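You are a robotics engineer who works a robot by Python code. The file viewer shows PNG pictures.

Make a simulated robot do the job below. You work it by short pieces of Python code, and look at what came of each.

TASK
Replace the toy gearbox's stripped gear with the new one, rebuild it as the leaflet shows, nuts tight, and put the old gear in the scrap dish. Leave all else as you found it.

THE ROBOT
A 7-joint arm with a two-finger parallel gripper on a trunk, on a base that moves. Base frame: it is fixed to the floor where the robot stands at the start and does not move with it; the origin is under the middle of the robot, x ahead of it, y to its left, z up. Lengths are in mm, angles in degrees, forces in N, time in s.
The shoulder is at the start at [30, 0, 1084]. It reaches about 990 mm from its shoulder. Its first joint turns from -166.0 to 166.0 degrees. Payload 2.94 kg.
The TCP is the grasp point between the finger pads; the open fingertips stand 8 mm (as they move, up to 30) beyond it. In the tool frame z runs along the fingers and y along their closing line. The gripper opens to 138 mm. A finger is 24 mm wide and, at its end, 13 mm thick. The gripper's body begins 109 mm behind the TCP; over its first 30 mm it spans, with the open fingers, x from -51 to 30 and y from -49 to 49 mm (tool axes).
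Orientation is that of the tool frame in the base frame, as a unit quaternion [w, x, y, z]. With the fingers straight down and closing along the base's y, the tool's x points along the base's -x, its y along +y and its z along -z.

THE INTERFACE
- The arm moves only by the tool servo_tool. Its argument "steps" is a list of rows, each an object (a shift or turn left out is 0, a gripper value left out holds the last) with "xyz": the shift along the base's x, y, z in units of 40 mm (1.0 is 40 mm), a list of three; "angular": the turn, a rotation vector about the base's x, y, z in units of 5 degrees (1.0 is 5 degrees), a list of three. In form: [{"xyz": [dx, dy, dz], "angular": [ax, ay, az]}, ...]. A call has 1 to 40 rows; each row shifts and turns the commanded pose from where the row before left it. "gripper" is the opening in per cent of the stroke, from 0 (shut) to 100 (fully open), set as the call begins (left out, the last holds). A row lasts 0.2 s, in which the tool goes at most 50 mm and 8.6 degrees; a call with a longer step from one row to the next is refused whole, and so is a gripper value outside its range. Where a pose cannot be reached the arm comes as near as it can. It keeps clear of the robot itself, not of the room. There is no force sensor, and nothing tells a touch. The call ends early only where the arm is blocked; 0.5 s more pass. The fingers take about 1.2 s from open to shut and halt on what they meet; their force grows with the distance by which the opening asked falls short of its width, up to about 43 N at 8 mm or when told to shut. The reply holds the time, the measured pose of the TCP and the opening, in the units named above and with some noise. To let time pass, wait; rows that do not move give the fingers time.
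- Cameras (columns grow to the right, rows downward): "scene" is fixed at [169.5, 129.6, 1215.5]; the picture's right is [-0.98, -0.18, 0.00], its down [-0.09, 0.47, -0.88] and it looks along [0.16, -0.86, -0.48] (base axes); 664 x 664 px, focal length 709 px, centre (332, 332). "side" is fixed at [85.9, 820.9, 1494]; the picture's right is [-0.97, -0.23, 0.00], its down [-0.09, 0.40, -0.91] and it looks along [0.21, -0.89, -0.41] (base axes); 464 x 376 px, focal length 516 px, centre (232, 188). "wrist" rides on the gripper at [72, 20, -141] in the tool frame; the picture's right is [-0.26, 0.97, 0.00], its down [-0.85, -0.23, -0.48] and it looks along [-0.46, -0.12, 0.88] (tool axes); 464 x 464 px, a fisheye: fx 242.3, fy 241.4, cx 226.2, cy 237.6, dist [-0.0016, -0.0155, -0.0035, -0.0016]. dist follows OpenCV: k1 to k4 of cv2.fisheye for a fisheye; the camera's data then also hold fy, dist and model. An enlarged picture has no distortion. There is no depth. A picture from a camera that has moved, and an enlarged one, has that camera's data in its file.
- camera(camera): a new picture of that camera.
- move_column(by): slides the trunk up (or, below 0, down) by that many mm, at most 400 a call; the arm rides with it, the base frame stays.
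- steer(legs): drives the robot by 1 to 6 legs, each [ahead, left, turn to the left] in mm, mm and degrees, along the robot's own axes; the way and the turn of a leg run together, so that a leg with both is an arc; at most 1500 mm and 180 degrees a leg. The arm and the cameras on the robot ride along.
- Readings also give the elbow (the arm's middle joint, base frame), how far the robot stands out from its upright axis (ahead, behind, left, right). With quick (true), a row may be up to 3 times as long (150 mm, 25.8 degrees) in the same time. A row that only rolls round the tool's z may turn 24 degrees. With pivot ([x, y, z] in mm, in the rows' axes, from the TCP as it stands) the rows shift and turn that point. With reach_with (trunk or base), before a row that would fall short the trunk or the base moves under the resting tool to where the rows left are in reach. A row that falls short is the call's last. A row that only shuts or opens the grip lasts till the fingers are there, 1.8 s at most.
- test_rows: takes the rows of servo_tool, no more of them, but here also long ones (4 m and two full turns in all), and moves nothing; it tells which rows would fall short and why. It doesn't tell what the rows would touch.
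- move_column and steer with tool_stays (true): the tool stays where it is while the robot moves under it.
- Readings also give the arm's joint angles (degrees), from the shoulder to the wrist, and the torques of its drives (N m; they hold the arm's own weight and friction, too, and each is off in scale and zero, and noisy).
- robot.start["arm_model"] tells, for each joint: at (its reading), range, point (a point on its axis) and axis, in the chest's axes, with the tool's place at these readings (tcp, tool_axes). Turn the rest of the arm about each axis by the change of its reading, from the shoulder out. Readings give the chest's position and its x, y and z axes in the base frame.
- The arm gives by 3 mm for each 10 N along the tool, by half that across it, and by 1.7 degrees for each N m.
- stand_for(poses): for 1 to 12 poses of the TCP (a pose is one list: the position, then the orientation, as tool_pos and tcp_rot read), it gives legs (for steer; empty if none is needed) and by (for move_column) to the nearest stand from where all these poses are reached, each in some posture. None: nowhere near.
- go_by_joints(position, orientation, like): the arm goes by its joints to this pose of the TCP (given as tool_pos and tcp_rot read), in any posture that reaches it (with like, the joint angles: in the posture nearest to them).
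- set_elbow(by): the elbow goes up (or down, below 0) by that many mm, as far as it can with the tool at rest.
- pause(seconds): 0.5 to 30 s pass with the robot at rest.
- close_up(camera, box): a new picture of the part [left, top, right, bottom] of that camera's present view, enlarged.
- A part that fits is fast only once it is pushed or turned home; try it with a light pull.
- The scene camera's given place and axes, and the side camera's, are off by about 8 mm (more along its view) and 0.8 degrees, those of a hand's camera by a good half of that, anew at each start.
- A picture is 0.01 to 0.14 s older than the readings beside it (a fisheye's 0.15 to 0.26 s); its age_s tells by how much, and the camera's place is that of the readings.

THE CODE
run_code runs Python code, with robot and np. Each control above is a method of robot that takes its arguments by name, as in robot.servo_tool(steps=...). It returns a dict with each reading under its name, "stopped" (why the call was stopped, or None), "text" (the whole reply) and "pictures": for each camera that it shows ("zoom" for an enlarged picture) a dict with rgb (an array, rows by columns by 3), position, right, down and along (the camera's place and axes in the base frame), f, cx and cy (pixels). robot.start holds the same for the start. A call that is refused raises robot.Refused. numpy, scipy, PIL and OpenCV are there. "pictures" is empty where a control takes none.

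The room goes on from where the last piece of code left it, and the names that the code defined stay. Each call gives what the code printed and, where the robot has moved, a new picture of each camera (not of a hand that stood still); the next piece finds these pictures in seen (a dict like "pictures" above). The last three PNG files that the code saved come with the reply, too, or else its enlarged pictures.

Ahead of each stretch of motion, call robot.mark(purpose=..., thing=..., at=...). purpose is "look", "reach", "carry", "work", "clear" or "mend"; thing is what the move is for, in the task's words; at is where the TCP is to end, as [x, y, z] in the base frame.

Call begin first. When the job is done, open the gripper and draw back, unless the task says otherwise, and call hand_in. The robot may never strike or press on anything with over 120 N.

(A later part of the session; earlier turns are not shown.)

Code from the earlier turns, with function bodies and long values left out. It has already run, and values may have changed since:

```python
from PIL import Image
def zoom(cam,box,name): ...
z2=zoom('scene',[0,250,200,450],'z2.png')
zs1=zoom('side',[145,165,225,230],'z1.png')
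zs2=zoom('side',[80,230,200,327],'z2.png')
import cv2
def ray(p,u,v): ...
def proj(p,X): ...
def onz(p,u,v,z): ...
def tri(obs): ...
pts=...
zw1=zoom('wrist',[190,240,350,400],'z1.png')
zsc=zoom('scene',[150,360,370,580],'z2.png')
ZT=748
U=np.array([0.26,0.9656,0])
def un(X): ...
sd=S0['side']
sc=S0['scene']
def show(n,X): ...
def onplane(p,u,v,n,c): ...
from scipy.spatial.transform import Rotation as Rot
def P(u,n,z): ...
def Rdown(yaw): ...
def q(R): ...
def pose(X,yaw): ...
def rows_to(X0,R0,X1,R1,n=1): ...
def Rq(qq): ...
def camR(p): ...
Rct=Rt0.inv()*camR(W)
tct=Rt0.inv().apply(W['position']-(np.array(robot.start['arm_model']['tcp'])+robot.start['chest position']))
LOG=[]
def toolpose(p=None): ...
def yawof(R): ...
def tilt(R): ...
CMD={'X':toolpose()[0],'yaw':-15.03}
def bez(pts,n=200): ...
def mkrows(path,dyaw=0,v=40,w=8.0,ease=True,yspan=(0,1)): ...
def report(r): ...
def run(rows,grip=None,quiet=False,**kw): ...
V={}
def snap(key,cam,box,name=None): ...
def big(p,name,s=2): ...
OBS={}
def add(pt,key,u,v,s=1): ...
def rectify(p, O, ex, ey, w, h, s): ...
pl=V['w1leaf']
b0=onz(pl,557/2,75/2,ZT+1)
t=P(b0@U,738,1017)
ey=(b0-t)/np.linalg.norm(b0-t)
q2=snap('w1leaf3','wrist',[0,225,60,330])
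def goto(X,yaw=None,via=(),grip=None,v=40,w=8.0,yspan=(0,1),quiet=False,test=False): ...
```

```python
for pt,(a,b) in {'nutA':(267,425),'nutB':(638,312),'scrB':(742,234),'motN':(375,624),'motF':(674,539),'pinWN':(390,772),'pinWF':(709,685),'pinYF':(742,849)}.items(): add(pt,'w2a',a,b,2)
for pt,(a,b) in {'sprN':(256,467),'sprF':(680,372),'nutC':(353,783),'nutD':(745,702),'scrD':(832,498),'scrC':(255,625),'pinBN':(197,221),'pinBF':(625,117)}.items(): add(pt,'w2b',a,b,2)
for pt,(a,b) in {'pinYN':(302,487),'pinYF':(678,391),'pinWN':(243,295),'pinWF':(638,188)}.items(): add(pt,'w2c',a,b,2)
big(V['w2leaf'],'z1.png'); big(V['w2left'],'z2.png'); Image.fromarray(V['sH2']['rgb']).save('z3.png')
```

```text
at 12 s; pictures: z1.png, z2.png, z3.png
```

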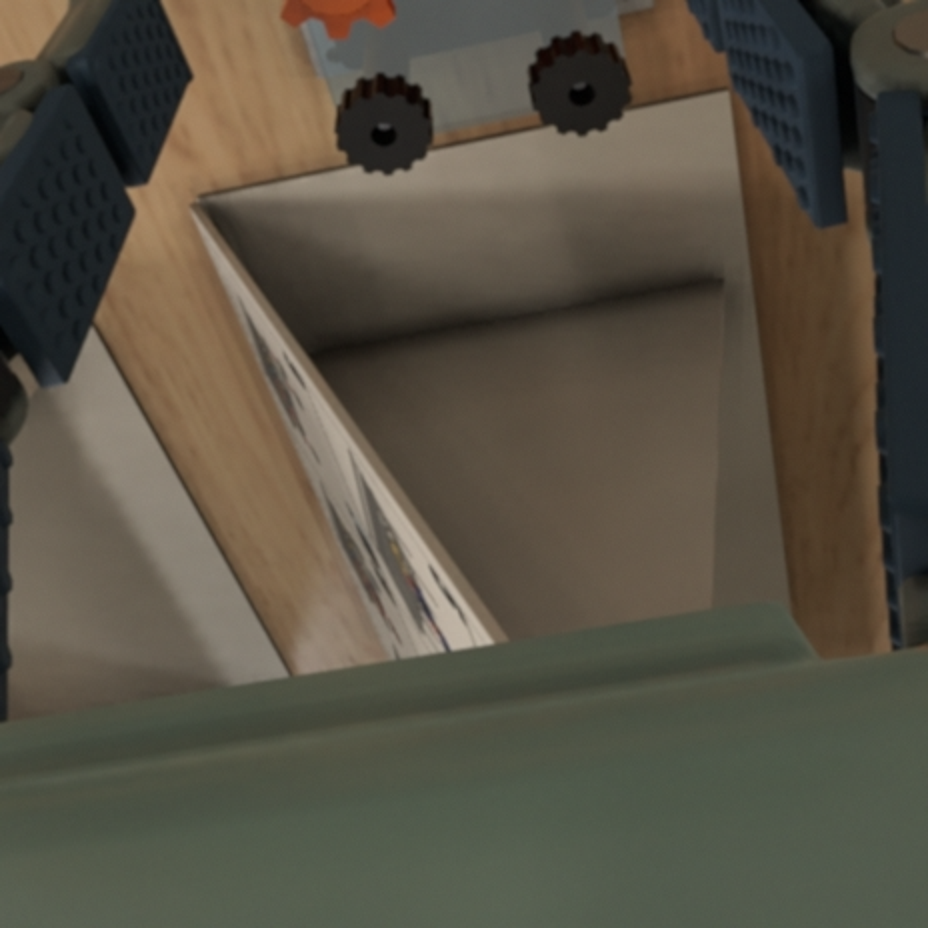

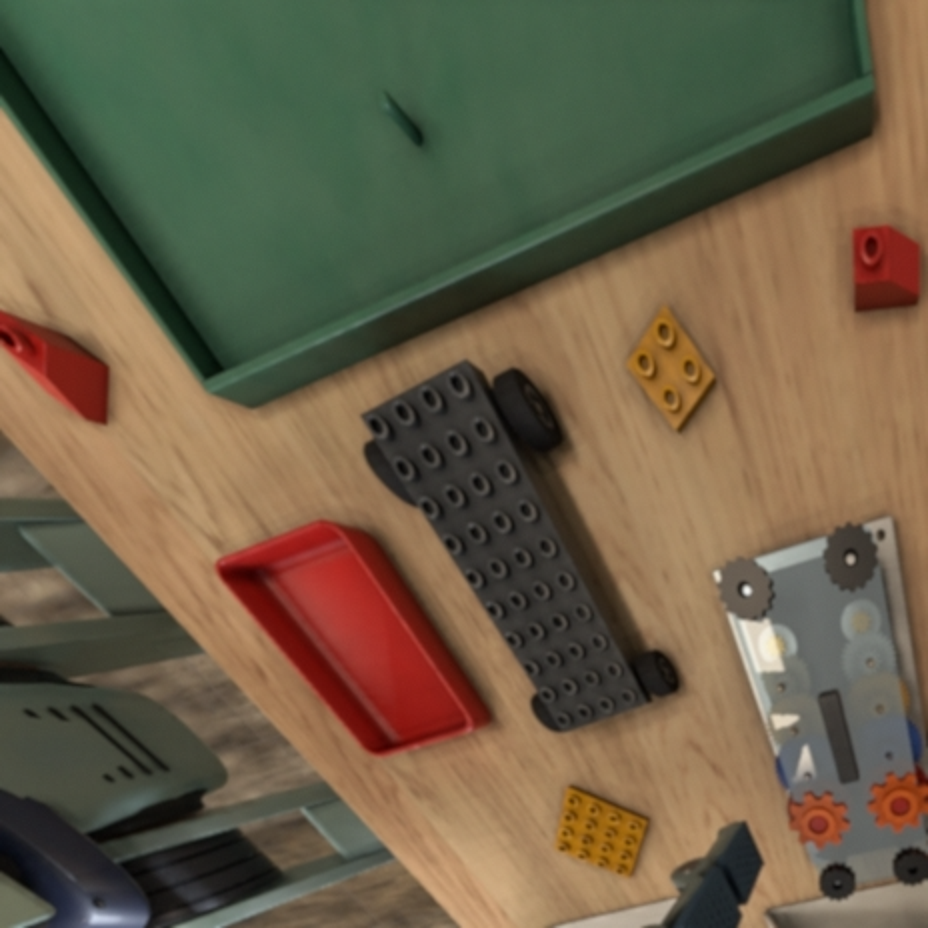

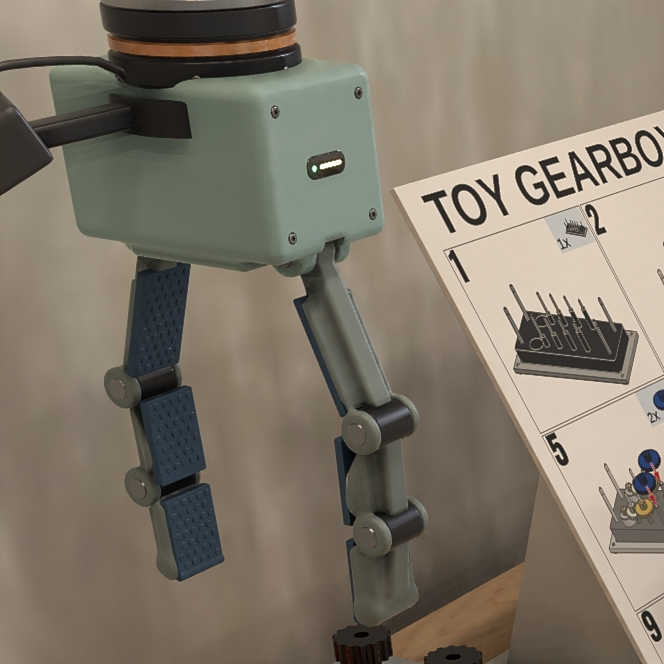

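```python
from scipy.optimize import least_squares
V['zsc']=zsc; V['zw1']=zw1; V['zs1']=zs1; V['zs2']=zs2; V['z2']=z2
for pt,a,b,c in [('p44a',(495,148),(94,155),(556,840)),('p44b',(333,182),(145,190),(573,786)),('p44c',(283,95),(98,225),(648,820)),('p44d',(437,62),(49,193),(631,876))]:
    add(pt,'zsc',*a); add(pt,'zw1',*b); add(pt,'w2left',*c,2)
add('stud1','w2left',378,425,2); add('stud1','w1tray',225,556,2)
add('stud2','w2left',459,383,2); add('stud2','w1tray',232,661,2)
add('stud3','w2left',562,720,2); add('stud3','zsc',138,146)
add('stud4','w2left',630,698,2); add('stud4','zsc',21,114)
add('leafbase','w1A',178,690,2); add('leafbase','w2leaf',729,91,2)
add('leafbot','w1leaf',557,75,2); add('leafbot','w2leaf',192,205,2); add('leafbot','sLeaf',447,640)
for pt,k in [('nutA','nutA(near,+y)'),('nutB','nutB(far,+y)'),('nutC','nutC(near,-y)'),('nutD','nutD(far,-y)'),('sprN','sprN'),('sprF','sprF'),('scrA','hole near+y'),('scrB','hole far +y'),('scrC','hole near -y')]:
    add(pt,'zs1',*pts[k][1])
for i,(a,b) in enumerate([((325,128),(346,655)),((276,169),(444,627)),((223,213),(546,597)),((167,260),(654,565))]):
    add('peg%d'%(i+1),'zs2',a[0],a[1]-2); add('peg%d'%(i+1),'w1tray',*b,2)
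add('peg1','w2left',421,141,2)
def group(key):
    p=V[key]; pos=np.array(p['position'])
    if np.linalg.norm(pos-sc['position'])<.5: return 'scene'
    if np.linalg.norm(pos-sd['position'])<.5: return 'side'
    return tuple(np.round(pos,0))
CAL={'he':np.zeros(6),'scene':np.zeros(6),'side':np.zeros(6)}
def corr(p,cal=None,extra=None):
    cal=cal or CAL
    pos=np.array(p['position'],float); Rc=camR(p)
    if np.linalg.norm(pos-sc['position'])<.5: c=cal['scene']
    elif np.linalg.norm(pos-sd['position'])<.5: c=cal['side']
    else: c=cal['he']
    pos=pos+Rc.apply(c[:3]); Rc=Rc*Rot.from_rotvec(c[3:],degrees=True)
    if extra is not None: pos=pos+extra[:3]; Rc=Rot.from_rotvec(extra[3:],degrees=True)*Rc
    M=Rc.as_matrix(); o=dict(p); o.update(position=pos,right=M[:,0],down=M[:,1],along=M[:,2]); return o
PT={};EX={}
def BA(sig_pos=0.5,sig_rot=0.05,verbose=True,struct=True):
    names=[k for k,o in OBS.items() if len({group(j) for j in o})>1]
    keys=sorted({j for k in names for j in OBS[k]})
    gs=sorted({group(j) for j in keys if not isinstance(group(j),str)})
    G={j:group(j) for j in keys}
    X0=np.array([PT[k] if k in PT else tri([(V[j],*OBS[k][j]) for j in OBS[k]])[0] for k in names])
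    x0=np.r_[CAL['he'],CAL['scene'],CAL['side'],np.zeros(6*len(gs)),X0.ravel()]
    idx={j:[i for i,k in enumerate(names) if j in OBS[k]] for j in keys}
    uv={j:np.array([OBS[names[i]][j] for i in idx[j]]) for j in keys}
    def unpack(x): return {'he':x[:6],'scene':x[6:12],'side':x[12:18]},{g:x[18+6*i:24+6*i] for i,g in enumerate(gs)},x[18+6*len(gs):].reshape(-1,3)
    def res(x,det=False):
        cal,ex,X=unpack(x); out=[];D={}
        for j in keys:
            e=proj(corr(V[j],cal,ex.get(G[j])),X[idx[j]])-uv[j]; D[j]=e
            out.append(e.ravel()/(1.5 if isinstance(G[j],str) else 0.8))
        if det: return D
        out+= [cal['he']/np.r_[4,4,4,.45,.45,.45],cal['scene']/np.r_[8,8,14,.8,.8,.8],cal['side']/np.r_[8,8,14,.8,.8,.8]]
        out+=[e/np.r_[[sig_pos]*3,[sig_rot]*3] for e in ex.values()]
        if struct:
            for grp in (['nutA','nutB','nutC','nutD'],['scrA','scrB','scrC','scrD'],[k for k in names if k.startswith('pin')],['peg1','peg2','peg3','peg4'],['p44a','p44b','p44c','p44d']):
                z=np.array([X[names.index(k),2] for k in grp if k in names]); out.append((z-z.mean())/0.2)
        return np.concatenate(out)
    s=least_squares(res,x0,loss='soft_l1',f_scale=2,x_scale='jac')
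    cal,ex,X=unpack(s.x); CAL.update(cal); EX.update(ex); PT.update(dict(zip(names,X)))
    cov=np.linalg.inv(s.jac.T@s.jac); sdv=np.sqrt(np.diag(cov))
    print('he',cal['he'],'+-',sdv[:6],'in tool',Rct.apply(cal['he'][:3])); print('scene',cal['scene'],'side',cal['side'])
    for g in gs: print(g,ex[g])
    if verbose:
        D=res(s.x,True)
        for j in keys: print(j,'rms %.2f'%np.sqrt((D[j]**2).mean()),[(names[i],np.round(e,1).tolist()) for i,e in zip(idx[j],D[j]) if np.abs(e).max()>2])
        for i,k in enumerate(names): print(k,un(X[i]),sdv[18+6*len(gs)+3*i:][:3])
BA()
```

```text
he [ 0.73  0.68 -0.75 -0.04 -0.18  0.3 ] +- [0.79 1.83 3.18 0.12 0.11 0.14] in tool [-0.42  0.64 -0.99]
scene [-0.44  1.54 -0.88  0.78  0.86 -0.14] side [-6.13  4.61 -9.83 -0.01 -0.12  0.63]
(np.float64(-28.0), np.float64(-422.0), np.float64(1093.0)) [ 0.01 -0.18 -0.   -0.01  0.   -0.01]
(np.float64(437.0), np.float64(-454.0), np.float64(1093.0)) [-0.01  0.21 -0.29  0.04 -0.03 -0.23]
(np.float64(597.0), np.float64(-500.0), np.float64(1063.0)) [-0.02 -0.05  0.31  0.02  0.03  0.68]
sA rms 0.87 [('nutA', [0.2, -2.3])]
sB rms 0.52 []
sLeaf rms 4.50 [('leafbot', [3.4, -5.4])]
w1A rms 0.64 []
w1L rms 0.83 []
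w1R rms 0.59 []
w1leaf rms 1.19 []
w1tray rms 0.40 []
w2a rms 0.23 []
w2b rms 0.56 []
w2c rms 0.31 []
w2leaf rms 0.69 []
w2left rms 1.11 [('p44a', [-0.2, 4.1])]
z2 rms 1.08 []
zs1 rms 1.75 [('scrC', [-6.3, 1.1])]
zs2 rms 0.38 []
zsc rms 0.73 []
zw1 rms 0.61 []
nutC [-468.87  663.62  848.09] [0.63 0.66 3.68]
nutD [-469.62  713.89  848.14] [0.72 0.73 3.69]
sprN [-423.66  664.3   847.16] [0.61 0.63 3.68]
sprF [-424.34  714.51  847.56] [0.71 0.71 3.71]
pinBN [-396.42  664.61  836.29] [0.62 0.63 3.68]
pinYN [-369.38  664.97  836.27] [0.64 0.65 3.68]
pinBF [-397.08  714.77  836.14] [0.72 0.7  3.69]
scrC [-484.6   640.77  770.75] [0.63 0.69 3.77]
nutA [-299.96  666.22  847.87] [0.74 0.79 3.67]
nutB [-300.74  716.53  848.01] [0.83 0.84 3.67]
pinWN [-345.28  665.4   836.25] [0.67 0.69 3.68]
pinYF [-370.22  715.35  836.26] [0.73 0.72 3.69]
pinWF [-346.07  715.72  836.2 ] [0.76 0.75 3.68]
scrA [-283.49  643.87  770.63] [0.8  0.87 3.76]
motN [-325.19  666.02  810.29] [0.71 0.74 3.7 ]
motF [-326.02  716.22  810.94] [0.83 0.8  3.78]
scrB [-284.99  739.6   770.77] [0.94 0.94 3.76]
p44a [-422.29  423.02  765.3 ] [0.98 1.02 3.73]
p44b [-377.03  466.67  765.33] [0.97 1.05 3.73]
p44c [-419.71  513.24  765.38] [0.89 1.   3.73]
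p44d [-465.44  470.17  765.38] [0.92 1.03 3.73]
stud1 [-183.65  508.    794.51] [1.22 1.7  4.13]
stud2 [-181.62  556.82  794.83] [1.17 1.66 4.15]
stud3 [-329.25  514.46  796.46] [0.91 1.05 3.73]
stud4 [-328.74  563.77  795.82] [0.87 1.02 3.74]
leafbase [-530.85  763.49  770.58] [1.03 1.78 4.34]
leafbot [-532.79  572.54  765.43] [1.1  1.28 4.13]
peg1 [-99.03 575.48 765.18] [1.34 1.63 3.73]
peg2 [-42.61 575.19 765.24] [1.56 1.91 3.73]
peg3 [ 12.83 575.56 765.23] [1.7  2.14 3.73]
peg4 [ 68.16 575.6  765.24] [1.86 2.39 3.73]
at 12 s; pictures: none, as the robot has not moved
```

```python
r=robot.pause(seconds=0.5); report(r)
p=snap('w2a_','wrist',[150,60,260,170]); o=V['w2a']
print(p['position'],o['position'],p['age_s'],(camR(p)*camR(o).inv()).as_rotvec(degrees=True))
g=lambda p: cv2.cvtColor(p['rgb'],cv2.COLOR_RGB2GRAY).astype(np.float32)
print(cv2.phaseCorrelate(g(o),g(p)))
big(p,'z1.png')
```

```text
t 12.6 stopped None grip 85.9 read [-400.45  686.21  921.9 ] cam-tcp [-398.12  686.99  923.37] cmd [-399.99  684.99  922.  ] yaw -104.85/-105.00 tilt [ 0.14 -0.06]
   J [19.8, 42.6, 8.4, 75.4, -6.4, 62.3, 79.2] tq [-0.77, -21.44, 1.91, -6.77, 0.05, -0.12, -0.02] chest [12.6, -261.0, 1083.8]
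[ 597.1 -499.1 1064.2] [ 596.9 -500.5 1063. ] 0.237 [0.04 0.   0.26]
((0.4674481326707678, 0.38777286634066854), 0.06382520582940843)
at 13 s; pictures: scene, wrist, side, z1.png
```

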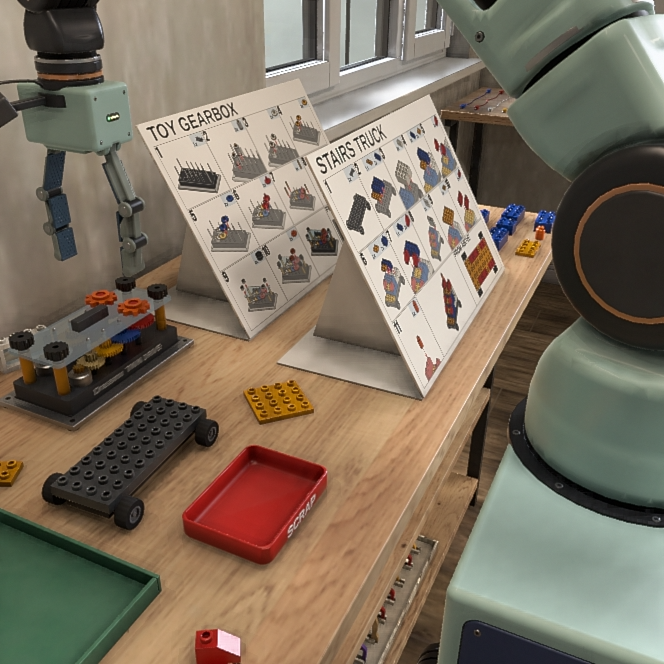

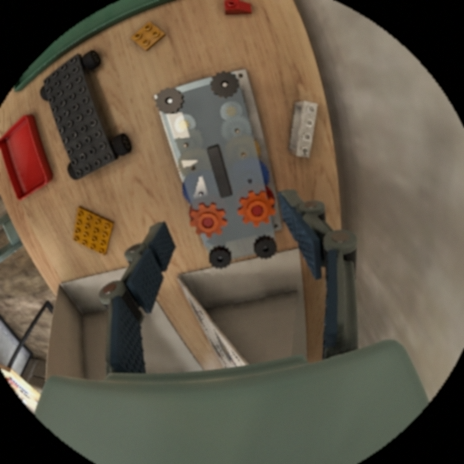

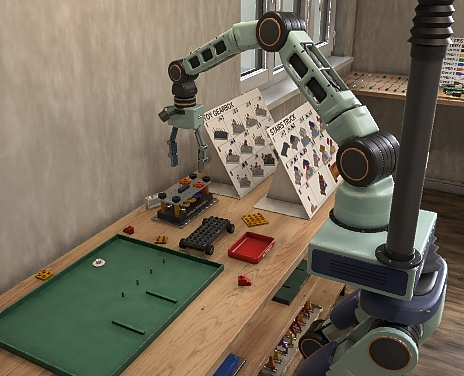

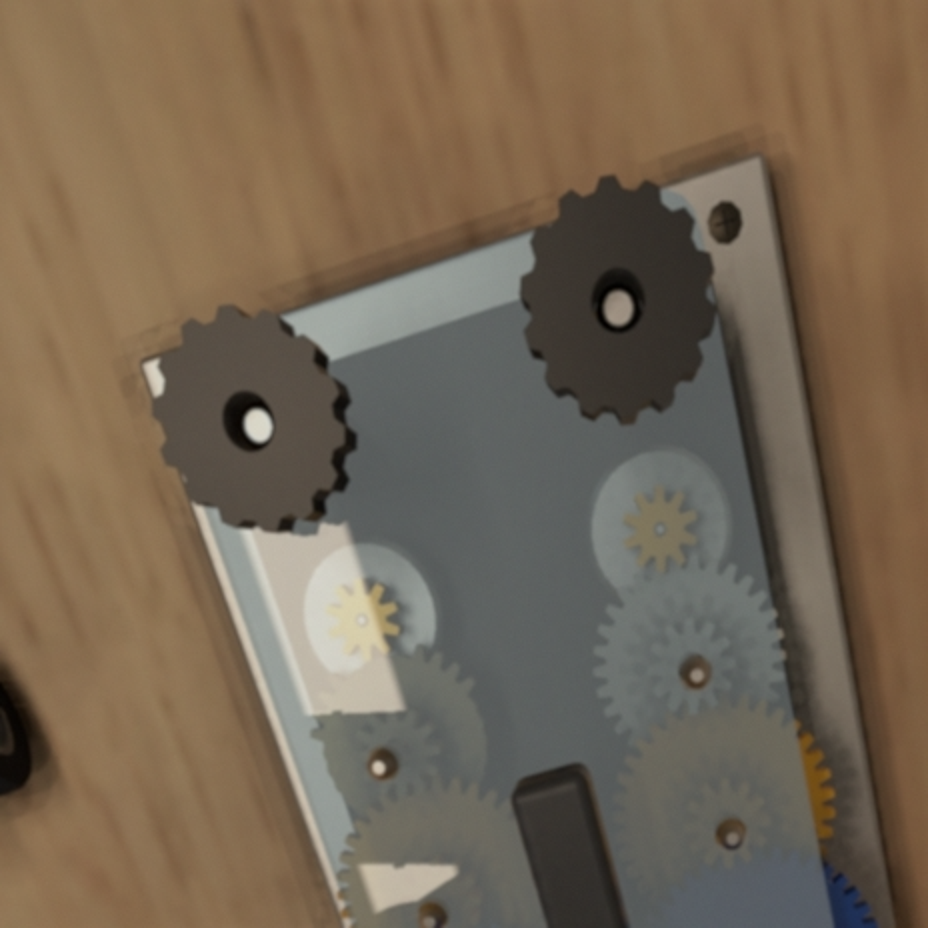

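```python
boxes={'w2a':[150,60,260,170],'w2b':[180,172,285,277],'w2c':[160,115,275,230],'w2leaf':[150,230,320,400],'w2left':[0,40,150,270]}
for k,b in boxes.items():
    p=snap(k.replace('w2','w3'),'wrist',b); o=V[k]
    ns=[n for n in OBS if k in OBS[n]]
    p0=np.array([OBS[n][k] for n in ns],np.float32)-.5
    a=g(o).astype(np.uint8); b_=g(p).astype(np.uint8)
    p1,st,err=cv2.calcOpticalFlowPyrLK(a,b_,p0.reshape(-1,1,2),None,winSize=(17,17),maxLevel=3)
    for n,x0,x1,e in zip(ns,p0,p1[:,0],err[:,0]):
        print(k,n,x1-x0,round(float(e),1)); add(n,k.replace('w2','w3'),*(x1+.5))
V['w3']=robot.camera(camera='wrist')['pictures']['wrist']
big(snap('w3fl','wrist',[90,210,200,320]),'z1.png'); big(snap('w3fr','wrist',[265,175,375,285]),'z2.png'); snap('sH3','scene',[35,145,155,290],'z3.png'); snap('sH3b','scene',[0,50,150,200])
```

```text
w2a nutA [-9.31 -1.95] 9.1
w2a nutB [-9.85 -5.85] 9.8
w2a pinWN [13.33 -2.57] 31.8
w2a pinYF [ -9.82 109.82] -1.1
w2a pinWF [11.75 76.03] 8.5
w2a motN [-0.37 -1.38] 15.2
w2a motF [31.64  0.78] 9.7
w2a scrB [-8.73 -5.88] 6.0
w2b nutC [ 0.94 -3.82] 1.1
w2b nutD [ 0.47 -6.65] 1.0
w2b sprN [-1.95 -3.74] -1050704896.0
w2b sprF [-2.56 -7.06] 1.6
w2b pinBN [-3.93 -3.24] 5.9
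w2b pinBF [-4.51 -6.96] 3.2
w2b scrC [ 1.73 -2.64] 2.5
w2b scrD [ 0.99 -7.11] 1.9
w2c pinYN [-5.01 -2.98] 6.3
w2c pinWN [-6.96 -2.58] 8.2
w2c pinYF [16.72 95.32] 9.9
w2c pinWF [-7.76 -6.36] 5.7
w2leaf leafbase [ 0.83 -3.77] 8.8
w2leaf leafbot [ 2.13 -0.22] 2.5
w2left p44a [0.36 1.34] 4.7
w2left p44b [-0.36  1.19] 4.0
w2left p44c [0.46 0.98] 3.5
w2left p44d [0.86 1.3 ] 3.7
w2left stud1 [-2.84  3.34] 2.4
w2left stud2 [-3.58  2.4 ] 2.9
w2left stud3 [-0.63  1.6 ] 2.1
w2left stud4 [-0.9   1.22] 2.1
w2left peg1 [-5.54  3.09] 2.0
at 13 s; pictures: z1.png, z2.png, z3.png
```

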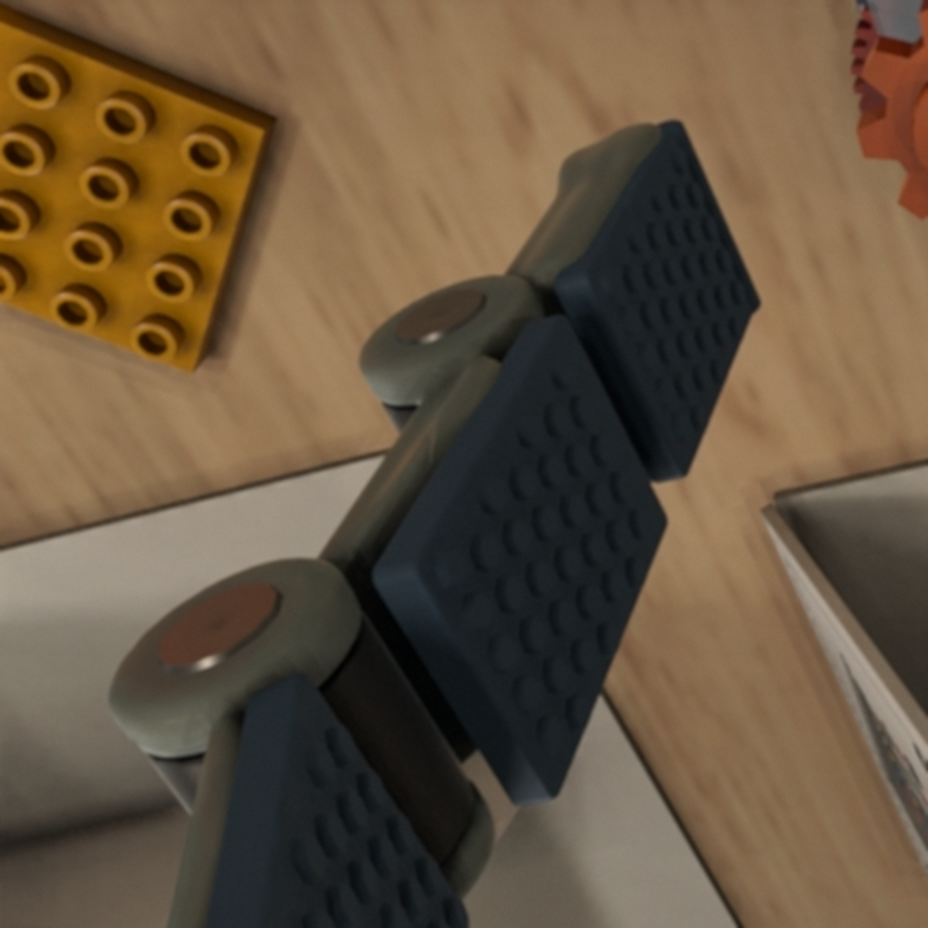

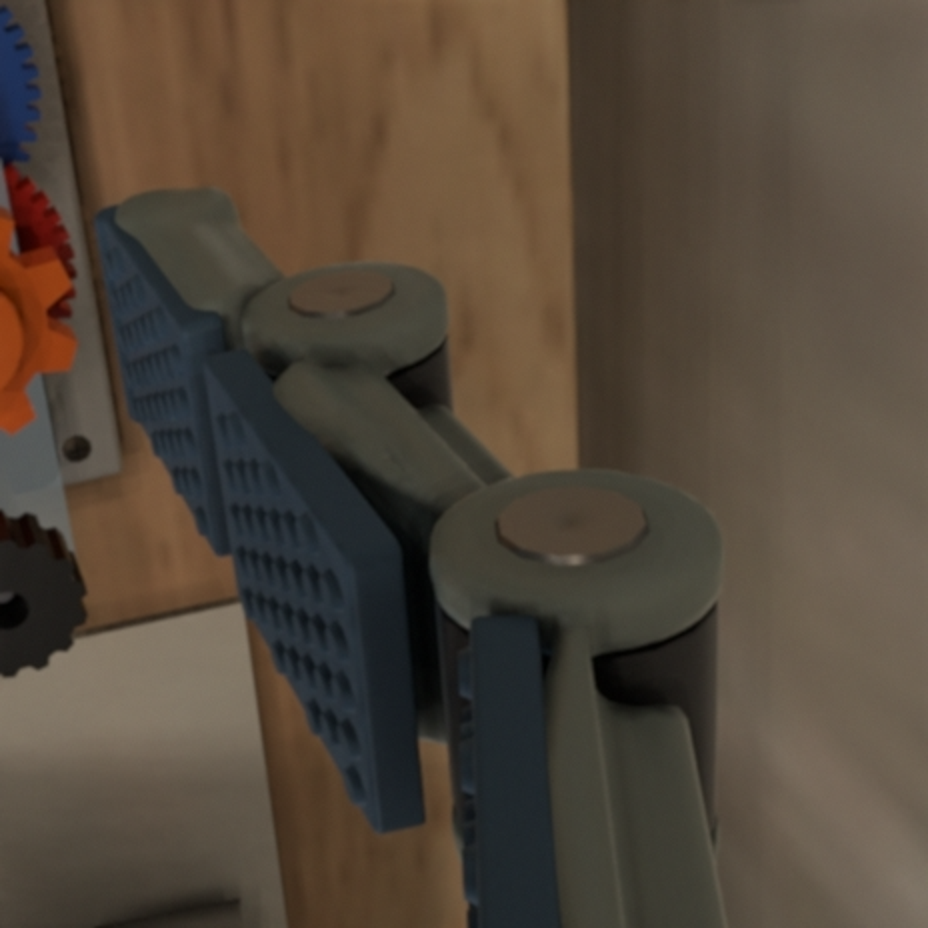

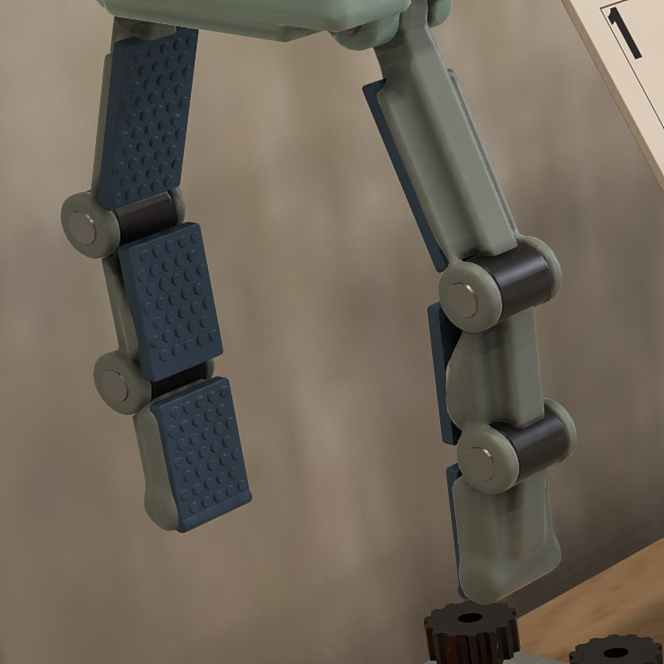

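```python
for pt,(a,b) in {'nutA':(248,421),'nutB':(618,300),'scrB':(725,222),'motN':(362,620),'motF':(660,529),'pinWN':(378,768),'pinWF':(696,675),'pinYF':(732,838)}.items(): add(pt,'w3a',a,b,2)
del OBS['pinYF']['w3c']; del OBS['leafbot']['sLeaf']
for n in OBS:
    for k in list(OBS[n]):
        if k.startswith('w2'): del OBS[n][k]
# stations: true tool pose = cmd + c0 + delta
ST={}; VS={}
def station(name,keys,cmdX=None,yaw=None,sp=0.5,sr=0.15,reads=None):
    ST[name]=dict(X=np.array(CMD['X'] if cmdX is None else cmdX,float),yaw=CMD['yaw'] if yaw is None else yaw,sp=sp,sr=sr,reads=reads or [])
    for k in keys: VS[k]=name
station('s0',['zw1'],cmdX=np.array([42.9,-442.5,952.0]),yaw=0,sp=1.5,sr=0.15)
station('s1',[k for k in V if k.startswith('w1')]+['sH1'],cmdX=LOG[0][4],yaw=LOG[0][5],sp=1.5,sr=0.25)
station('s3',[k for k in V if k.startswith('w3')]+['sH3','sH3b'],reads=[LOG[1][1],LOG[1][2],LOG[2][2]])
TOBS=[] # (view,feature,side,opening,u,v)
def addt(view,w,s,**f):
    for k,(u,v) in f.items(): TOBS.append((view,k[:-1],1 if k[-1]=='p' else -1,w,u/s,v/s))
addt('w3fl',85.9,2,dm=(441,315),mm=(218,626),tam=(680,123),tbm=(760,302))
addt('w3fr',85.9,2,dp=(341,291),mp=(572,522),tap=(97,215),tbp=(129,412))
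addt('sH3',85.9,1,mp=(82,227),dp=(114,384),tap=(184,533),tbp=(252,502),mm=(462,300),dm=(481,464))
addt('w1fl',137.8,2,dm=(448,215),mm=(236,444),tam=(629,79),tbm=(684,184))
addt('w1fr',137.8,2,dp=(264,305),mp=(499,440),tap=(82,263),tbp=(90,370))
addt('sH1',137.8,1,mp=(117,416),dp=(141,536),mm=(437,296),dm=(447,397),tam=(433,491),tbm=(388,481))
HE=np.r_[tct,0,0,0]; C0=np.zeros(3); DS={}
FG=np.array([14.,10,10,-70,-32,11.5,0,55,15])  # xj, ym-off, yd-off, zm rel tip, zd rel tip, pad half width, pad y off, link length, link y0
def ztip(w,fg=None):
    fg=FG if fg is None else fg
    f=lambda w: np.sqrt(fg[7]**2-(w/2+fg[1]-fg[8])**2)
    return 8+f(w)-f(137.8)
FG=np.array([14.,10,10,-70,-32,11.5,0,75,25])
def fpoint(ft,side,w,fg):
    zt=ztip(w,fg)
    return {'m':[fg[0],side*(w/2+fg[1]),zt+fg[3]],'d':[fg[0],side*(w/2+fg[2]),zt+fg[4]],'ta':[fg[5],side*(w/2+fg[6]),zt],'tb':[-fg[5],side*(w/2+fg[6]),zt]}[ft]
def kind(key):
    gq=group(key); return gq if isinstance(gq,str) else 'wrist'
def stpose(name,c0=None,d=None):
    c0=C0 if c0 is None else c0; d=DS.get(name,np.zeros(6)) if d is None else d; s=ST[name]
    return s['X']+c0+d[:3],Rot.from_rotvec(d[3:],degrees=True)*Rdown(s['yaw'])
def wcam(p,X,R,he=None):
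    he=HE if he is None else he
    M=(R*Rct*Rot.from_rotvec(he[3:],degrees=True)).as_matrix(); o=dict(p)
    o.update(position=X+R.apply(he[:3]),right=M[:,0],down=M[:,1],along=M[:,2]); return o
def cam(key):
    return wcam(V[key],*stpose(VS[key])) if kind(key)=='wrist' else corr(V[key])
GROUPS=[['nutA','nutB','nutC','nutD'],['scrA','scrB','scrC','scrD'],['pinWN','pinYN','pinBN','pinWF','pinYF','pinBF'],['peg1','peg2','peg3','peg4'],['p44a','p44b','p44c','p44d'],['stud1','stud2','stud3','stud4']]
def BA(verbose=True,show=None):
    global HE,C0,FG
    K={j:kind(j) for j in V}
    src=lambda j: VS[j] if K[j]=='wrist' else K[j]
    names=[k for k,o in OBS.items() if len({src(j) for j in o})>1]
    keys=sorted({j for k in names for j in OBS[k]}); sts=list(ST)
    X0=np.array([PT[k] if k in PT else tri([(cam(j),*OBS[k][j]) for j in OBS[k]])[0] for k in names])
    x0=np.r_[HE,CAL['scene'],CAL['side'],C0,FG,np.concatenate([DS.get(s,np.zeros(6)) for s in sts]),X0.ravel()]
    o1=30; o2=o1+6*len(sts)
    idx={j:[i for i,k in enumerate(names) if j in OBS[k]] for j in keys}
    uv={j:np.array([OBS[names[i]][j] for i in idx[j]]) for j in keys}
    tk=sorted({t[0] for t in TOBS})
    def res(x,det=False):
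        he=x[:6]; cal={'scene':x[6:12],'side':x[12:18]}; c0=x[18:21]; fg=x[21:30]; X=x[o2:].reshape(-1,3)
        ds={s:x[o1+6*i:o1+6*i+6] for i,s in enumerate(sts)}; sp={s:stpose(s,c0,ds[s]) for s in sts}
        cm=lambda j: wcam(V[j],*sp[VS[j]],he) if K[j]=='wrist' else corr(V[j],cal)
        out=[];D={}
        for j in keys:
            e=proj(cm(j),X[idx[j]])-uv[j]; D[j]=([names[i] for i in idx[j]],e)
            out.append(e.ravel()/(0.7 if K[j]=='wrist' else 1.3))
        for j in tk:
            tt=[t for t in TOBS if t[0]==j]; Xs,Rs=sp[VS[j]]
            e=proj(cm(j),Xs+Rs.apply([fpoint(t[1],t[2],t[3],fg) for t in tt]))-np.array([t[4:] for t in tt]); D['T'+j]=([t[1:3] for t in tt],e)
            out.append((e/np.array([[2.0 if t[1][0]=='t' else 0.9] for t in tt])).ravel())
        if det: return D
        out=[np.concatenate(out)]; out[0]=np.sign(out[0])*np.sqrt(8*(np.sqrt(1+out[0]**2/4)-1))
        out+=[(he-np.r_[tct,0,0,0])/np.r_[4,4,4,.45,.45,.45],cal['scene']/np.r_[8,8,14,.8,.8,.8],cal['side']/np.r_[8,8,14,.8,.8,.8],c0/2,(fg-[14.,10,10,-70,-32,11.5,0,75,25])/[5,5,5,20,20,.7,.7,15,15],[(ztip(2*(fg[8]-fg[1]),fg)-30)/1.0]]
        for s in sts:
            out.append(ds[s]/np.r_[[ST[s]['sp']]*3,[ST[s]['sr']]*3])
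            for rd in ST[s]['reads']: out.append((sp[s][0]-rd)/0.8)
        for grp in GROUPS:
            z=np.array([X[names.index(k),2] for k in grp if k in names])
            if len(z)>1: out.append((z-z.mean())/0.15)
        return np.concatenate(out)
    s=least_squares(res,x0,x_scale='jac',method='lm'); x=s.x
    HE=x[:6]; CAL['scene']=x[6:12]; CAL['side']=x[12:18]; C0=x[18:21]; FG=x[21:30]; X=x[o2:].reshape(-1,3)
    for i,n in enumerate(sts): DS[n]=x[o1+6*i:o1+6*i+6]
    PT.update(dict(zip(names,X))); sdv=np.sqrt(np.diag(np.linalg.inv(s.jac.T@s.jac)))
    print('cost',round(s.cost,1),len(s.fun)-len(x),'he',HE,'+-',sdv[:6]); print('scene',CAL['scene'],'side',CAL['side'],'c0',un(C0),'\nfg',FG,sdv[21:30],'ztip',[round(ztip(w),1) for w in (0,12,25,40,60,85.9)])
    for n in sts: print(n,un(DS[n][:3]),un(DS[n][3:]))
    if verbose:
        for j,(nm,e) in res(x,True).items(): print(j,'%.2f'%np.sqrt((e**2).mean()),[(a,np.round(b,1).tolist()) for a,b in zip(nm,e) if np.abs(b).max()>2.2],end='; ')
        print()
    for i,k in enumerate(names):
        if show is None or k in show: print(k,un(X[i]),sdv[o2+3*i:][:3])
BA()
```

```text
cost 89.5 188 he [  71.95   21.77 -138.37   -0.02   -0.29    0.23] +- [0.44 0.24 0.64 0.11 0.09 0.05]
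scene [ 4.59 -1.5   2.44  0.41  0.42 -0.45] side [-3.48  1.24  0.35 -0.24 -0.28  0.39] c0 [0.77 1.64 0.47] 
fg [ 13.12  14.84  13.94 -76.85 -36.53  11.64   0.45  69.18  32.87] [0.3  0.24 0.24 0.49 0.44 0.18 0.28 6.1  3.5 ] ztip [np.float64(27.9), np.float64(29.3), np.float64(30.1), np.float64(30.3), np.float64(29.3), np.float64(25.7)]
s0 [0.02 1.06 0.4 ] [-0.01 -0.02  0.02]
s1 [2.09 0.35 0.11] [ 0.27 -0.08 -0.16]
s3 [-0.19 -0.05 -0.03] [-0.17 -0.14  0.08]
sA 0.75 []; sB 0.90 []; w1A 0.32 []; w1L 0.77 []; w1R 0.64 []; w1leaf 0.69 []; w1tray 0.23 []; w3a 0.37 []; w3b 0.52 []; w3c 0.42 []; w3leaf 0.27 []; w3left 1.11 [('p44a', [0.2, 4.2])]; z2 0.75 []; zs1 1.77 [('scrC', [-6.2, 1.1])]; zs2 0.48 []; zsc 0.83 []; zw1 0.60 []; TsH1 1.29 [(('d', 1), [0.6, -3.0])]; TsH3 1.31 [(('d', 1), [0.3, 2.6]), (('tb', 1), [-0.7, -2.5])]; Tw1fl 1.05 []; Tw1fr 0.76 []; Tw3fl 0.37 []; Tw3fr 0.73 []; 
nutC [-465.37  663.39  845.51] [0.54 0.61 0.71]
nutD [-465.81  713.37  845.53] [0.53 0.64 0.71]
sprN [-420.4   663.81  844.53] [0.51 0.56 0.73]
sprF [-420.86  713.78  844.71] [0.51 0.58 0.75]
pinBN [-393.34  663.87  833.87] [0.51 0.55 0.72]
pinYN [-366.33  664.06  833.9 ] [0.51 0.56 0.72]
pinBF [-393.64  713.69  833.75] [0.52 0.56 0.73]
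scrC [-481.31  640.65  768.36] [0.63 0.69 0.88]
nutA [-297.38  664.89  845.54] [0.53 0.64 0.7 ]
nutB [-297.86  714.94  845.55] [0.56 0.64 0.71]
pinWN [-342.44  664.3   833.93] [0.51 0.57 0.72]
pinYF [-366.74  714.07  833.85] [0.53 0.57 0.73]
pinWF [-342.89  714.32  833.81] [0.53 0.57 0.72]
scrA [-281.33  642.97  768.34] [0.62 0.73 0.88]
motN [-322.45  664.78  808.23] [0.55 0.62 0.8 ]
motF [-323.02  714.64  808.9 ] [0.59 0.62 0.97]
scrB [-281.81  737.7   768.43] [0.68 0.71 0.88]
p44a [-421.16  423.15  763.55] [1.13 0.97 0.99]
p44b [-375.87  466.42  763.56] [1.04 0.94 0.99]
p44c [-418.16  513.26  763.56] [0.98 0.95 0.99]
p44d [-463.96  470.58  763.56] [1.07 0.99 0.99]
stud1 [-183.69  508.03  794.57] [0.98 1.17 0.92]
stud2 [-181.29  556.08  794.57] [0.92 1.12 0.92]
stud3 [-328.05  513.81  794.57] [0.9  0.93 0.91]
stud4 [-326.88  562.78  794.52] [0.82 0.91 0.91]
leafbase [-527.03  762.75  767.81] [0.8  1.49 1.87]
leafbot [-530.33  572.74  764.11] [1.59 1.62 2.64]
peg1 [-98.44 573.77 763.56] [0.95 1.4  1.14]
peg2 [-43.52 574.4  763.55] [1.14 1.61 1.15]
peg3 [ 11.18 574.76 763.53] [1.22 1.8  1.15]
peg4 [ 65.75 574.83 763.52] [1.31 2.   1.15]
at 13 s; pictures: none, as the robot has not moved
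```

```python
def plane_of(key,a,b,s=1):
    p=cam(key); o,d1=ray(p,a[0]/s,a[1]/s); _,d2=ray(p,b[0]/s,b[1]/s); n=np.cross(d1,d2); n/=np.linalg.norm(n); return n,n@o
n1,c1=plane_of('w1leaf',(557,75),(467,440),2)
V['sH2']; 
for px in [(392,187),(447,281),(520,410),(600,550)]:
    print('edge',un(onplane(cam('sH2'),*px,n1,c1)))
print('bottom',un(onplane(cam('sLeaf'),447,640,n1,c1)))
n2,c2=plane_of('w2leaf',(192,205),(494,644),2)
for px in [(392,187),(520,410)]:
    print('edge by w2',un(onplane(cam('sH2'),*px,n2,c2)))
# overlay of the nominal body box and the camera box
def overlay(key,segs,name,s=1,col=(255,0,0)):
    from PIL import ImageDraw
    p=cam(key) if isinstance(key,str) else key
    im=Image.fromarray(p['rgb']); im=im.resize((im.width*s,im.height*s),Image.BICUBIC); d=ImageDraw.Draw(im)
    for sg in segs:
        uv=proj(p,np.array(sg))*s-0.5
        if len(uv)==1: d.ellipse([uv[0,0]-2,uv[0,1]-2,uv[0,0]+2,uv[0,1]+2],outline=col)
        else: d.line([tuple(a) for a in uv],fill=col,width=1)
    im.save(name)
def boxsegs(X,R,xr,yr,zr):
    S=[]
    for y in yr:
        for z in zr: S.append([X+R.apply([x,y,z]) for x in xr])
    for x in xr:
        for z in zr: S.append([X+R.apply([x,y,z]) for y in yr])
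        for y in yr: S.append([X+R.apply([x,y,z]) for z in zr])
    return S
overlay('sH3b',boxsegs(*stpose('s3'),(-51,30),(-49,49),(-109,-180)),'z1.png')
overlay('sH1',boxsegs(*stpose('s1'),(-51,30),(-49,49),(-109,-180))+boxsegs(*stpose('s1'),(70,105),(5,40),(-135,-175)),'z2.png')
big(V['w3leaf'],'z3.png')
```

```text
edge [-440.2   644.64 1049.64]
edge [-403.33  593.62 1029.48]
edge [-382.16  550.93  995.3 ]
edge [-353.13  501.32  963.5 ]
bottom [-842.22  777.04  553.87]
Traceback (most recent call last):
  File "code27", line 9, in <module>
    n2,c2=plane_of('w2leaf',(192,205),(494,644),2)
          ~~~~~~~~^^^^^^^^^^^^^^^^^^^^^^^^^^^^^^^^
  File "code27", line 3, in plane_of
    p=cam(key); o,d1=ray(p,a[0]/s,a[1]/s); _,d2=ray(p,b[0]/s,b[1]/s); n=np.cross(d1,d2); n/=np.linalg.norm(n); return n,n@o
  File "code26", line 44, in cam
    return wcam(V[key],*stpose(VS[key])) if kind(key)=='wrist' else corr(V[key])
                               ~~^^^^^
KeyError: 'w2leaf'
at 13 s; pictures: none, as the robot has not moved
```

```python
def overlay(key,segs,name,s=1,col=(255,0,0)):
    from PIL import ImageDraw
    p=cam(key) if isinstance(key,str) else key
    im=Image.fromarray(p['rgb']); im=im.resize((im.width*s,im.height*s),Image.BICUBIC); d=ImageDraw.Draw(im)
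    for sg in segs:
        uv=proj(p,np.array(sg))*s-0.5
        if len(uv)==1: d.ellipse([uv[0,0]-2,uv[0,1]-2,uv[0,0]+2,uv[0,1]+2],outline=col)
        else: d.line([tuple(a) for a in uv],fill=col,width=1)
    im.save(name)
def boxsegs(X,R,xr,yr,zr):
    S=[]
    for y in yr:
        for z in zr: S.append([X+R.apply([x,y,z]) for x in xr])
    for x in xr:
        for z in zr: S.append([X+R.apply([x,y,z]) for y in yr])
        for y in yr: S.append([X+R.apply([x,y,z]) for z in zr])
    return S
overlay('sH3b',boxsegs(*stpose('s3'),(-51,30),(-49,49),(-109,-180)),'z1.png')
overlay('sH1',boxsegs(*stpose('s1'),(-51,30),(-49,49),(-109,-180))+boxsegs(*stpose('s1'),(70,105),(5,40),(-135,-175)),'z2.png')
big(V['w3leaf'],'z3.png')
```

```text
at 13 s; pictures: z1.png, z2.png, z3.png
```

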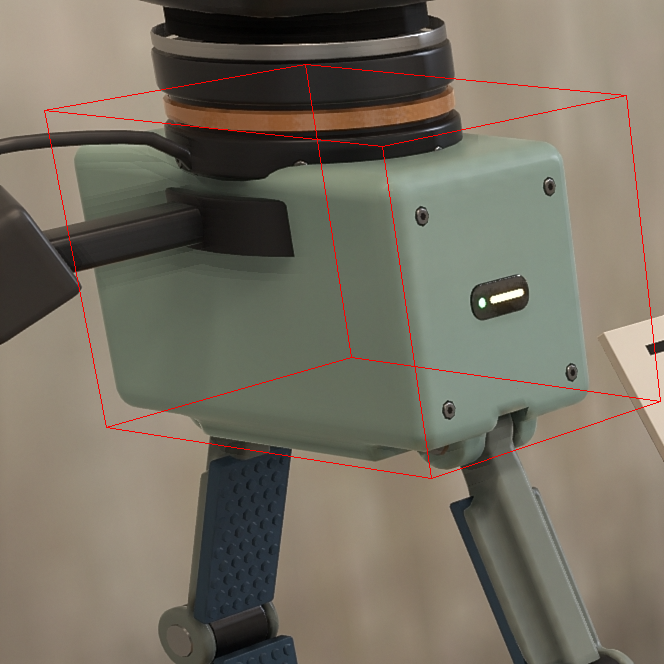

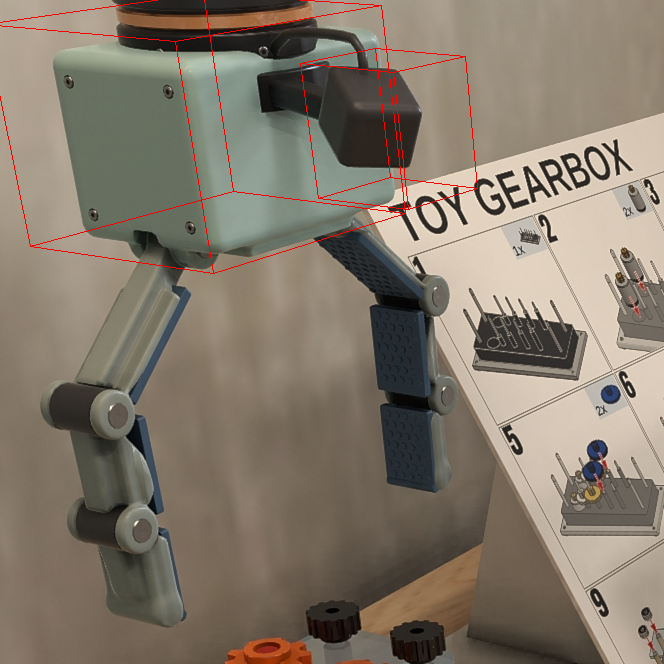

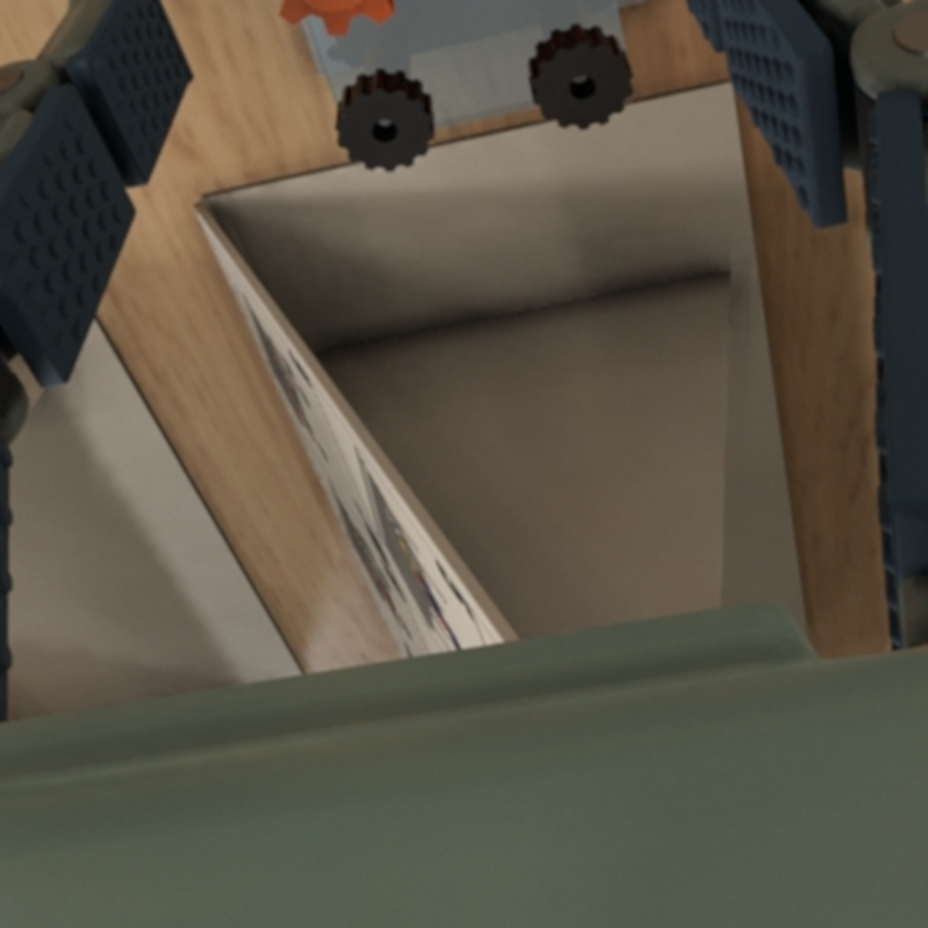

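```python
n2,c2=plane_of('w3leaf',(196,205),(503,643),2)
for px in [(394,189),(449,283),(522,410),(602,550)]:
    print('edge',un(onplane(corr(V['sH2']),*px,n2,c2)))
print('bottom',un(onplane(cam('sLeaf'),447,640,n2,c2)))
# gearbox frame
GA=(PT['nutA']+PT['nutB']-PT['nutC']-PT['nutD']);GA[2]=0;GA/=np.linalg.norm(GA);GB=np.array([GA[1],-GA[0],0])
GC=np.mean([PT[k] for k in('nutA','nutB','nutC','nutD')],0)*[1,1,0]
def G(a,b,z): return GC+GA*a+GB*b+np.array([0,0,z])
def ug(X): return np.array([(X-GC)@GA,(X-GC)@GB,X[2]])
for k in PT:
    if k[:3] in('nut','spr','pin','mot','scr'): print(k,ug(PT[k]))
def circ(C,r,n=48): return [C+r*np.array([np.cos(t),np.sin(t),0]) for t in np.linspace(0,2*np.pi,n+1)]
def axis_z(key,C,u,v,s=1):
    # height on a vertical cylinder's near side: returns function of radius
    o,d=ray(cam(key),u/s,v/s); out=[]
    h=np.linalg.norm((C-o)[:2]); dh=np.linalg.norm(d[:2])
    return lambda r: o[2]+d[2]*(h-r)/dh
S=[]
for k in('nutC','nutD'):
    c=PT[k]; S+=[circ(c,12),circ(c-[0,0,10],12),circ(c-[0,0,15],6.5),circ(c,3)]
for k in('sprN','sprF'):
    c=PT[k]; S+=[circ(c,10.5),circ(c-[0,0,4],19),circ(c-[0,0,10],19),circ(c,6)]
overlay('sB',S,'z1.png',2)
overlay('w3b',S,'z2.png',2)
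```

```text
edge [-529.98  720.51 1024.26]
edge [-533.26  699.38  986.15]
edge [-536.93  669.82  933.09]
edge [-540.81  635.89  872.3 ]
bottom [-523.25  571.14  763.51]
nutC [-83.99 -24.99 845.51]
nutD [-83.98  24.99 845.53]
sprN [-39.02 -24.98 844.53]
sprF [-39.03  24.99 844.71]
pinBN [-11.97 -25.17 833.87]
pinYN [ 15.04 -25.22 833.9 ]
pinBF [-11.81  24.66 833.75]
scrC [-100.15  -47.58  768.36]
nutA [ 84.   -25.03 845.54]
nutB [ 83.98  25.03 845.55]
pinWN [ 38.93 -25.21 833.93]
pinYF [ 15.1   24.79 833.85]
pinWF [ 38.94  24.82 833.81]
scrA [ 99.85 -47.1  768.34]
motN [ 58.93 -24.9  808.23]
motF [ 58.82  24.95 808.9 ]
scrB [100.24  47.64 768.43]
at 13 s; pictures: z1.png, z2.png
```

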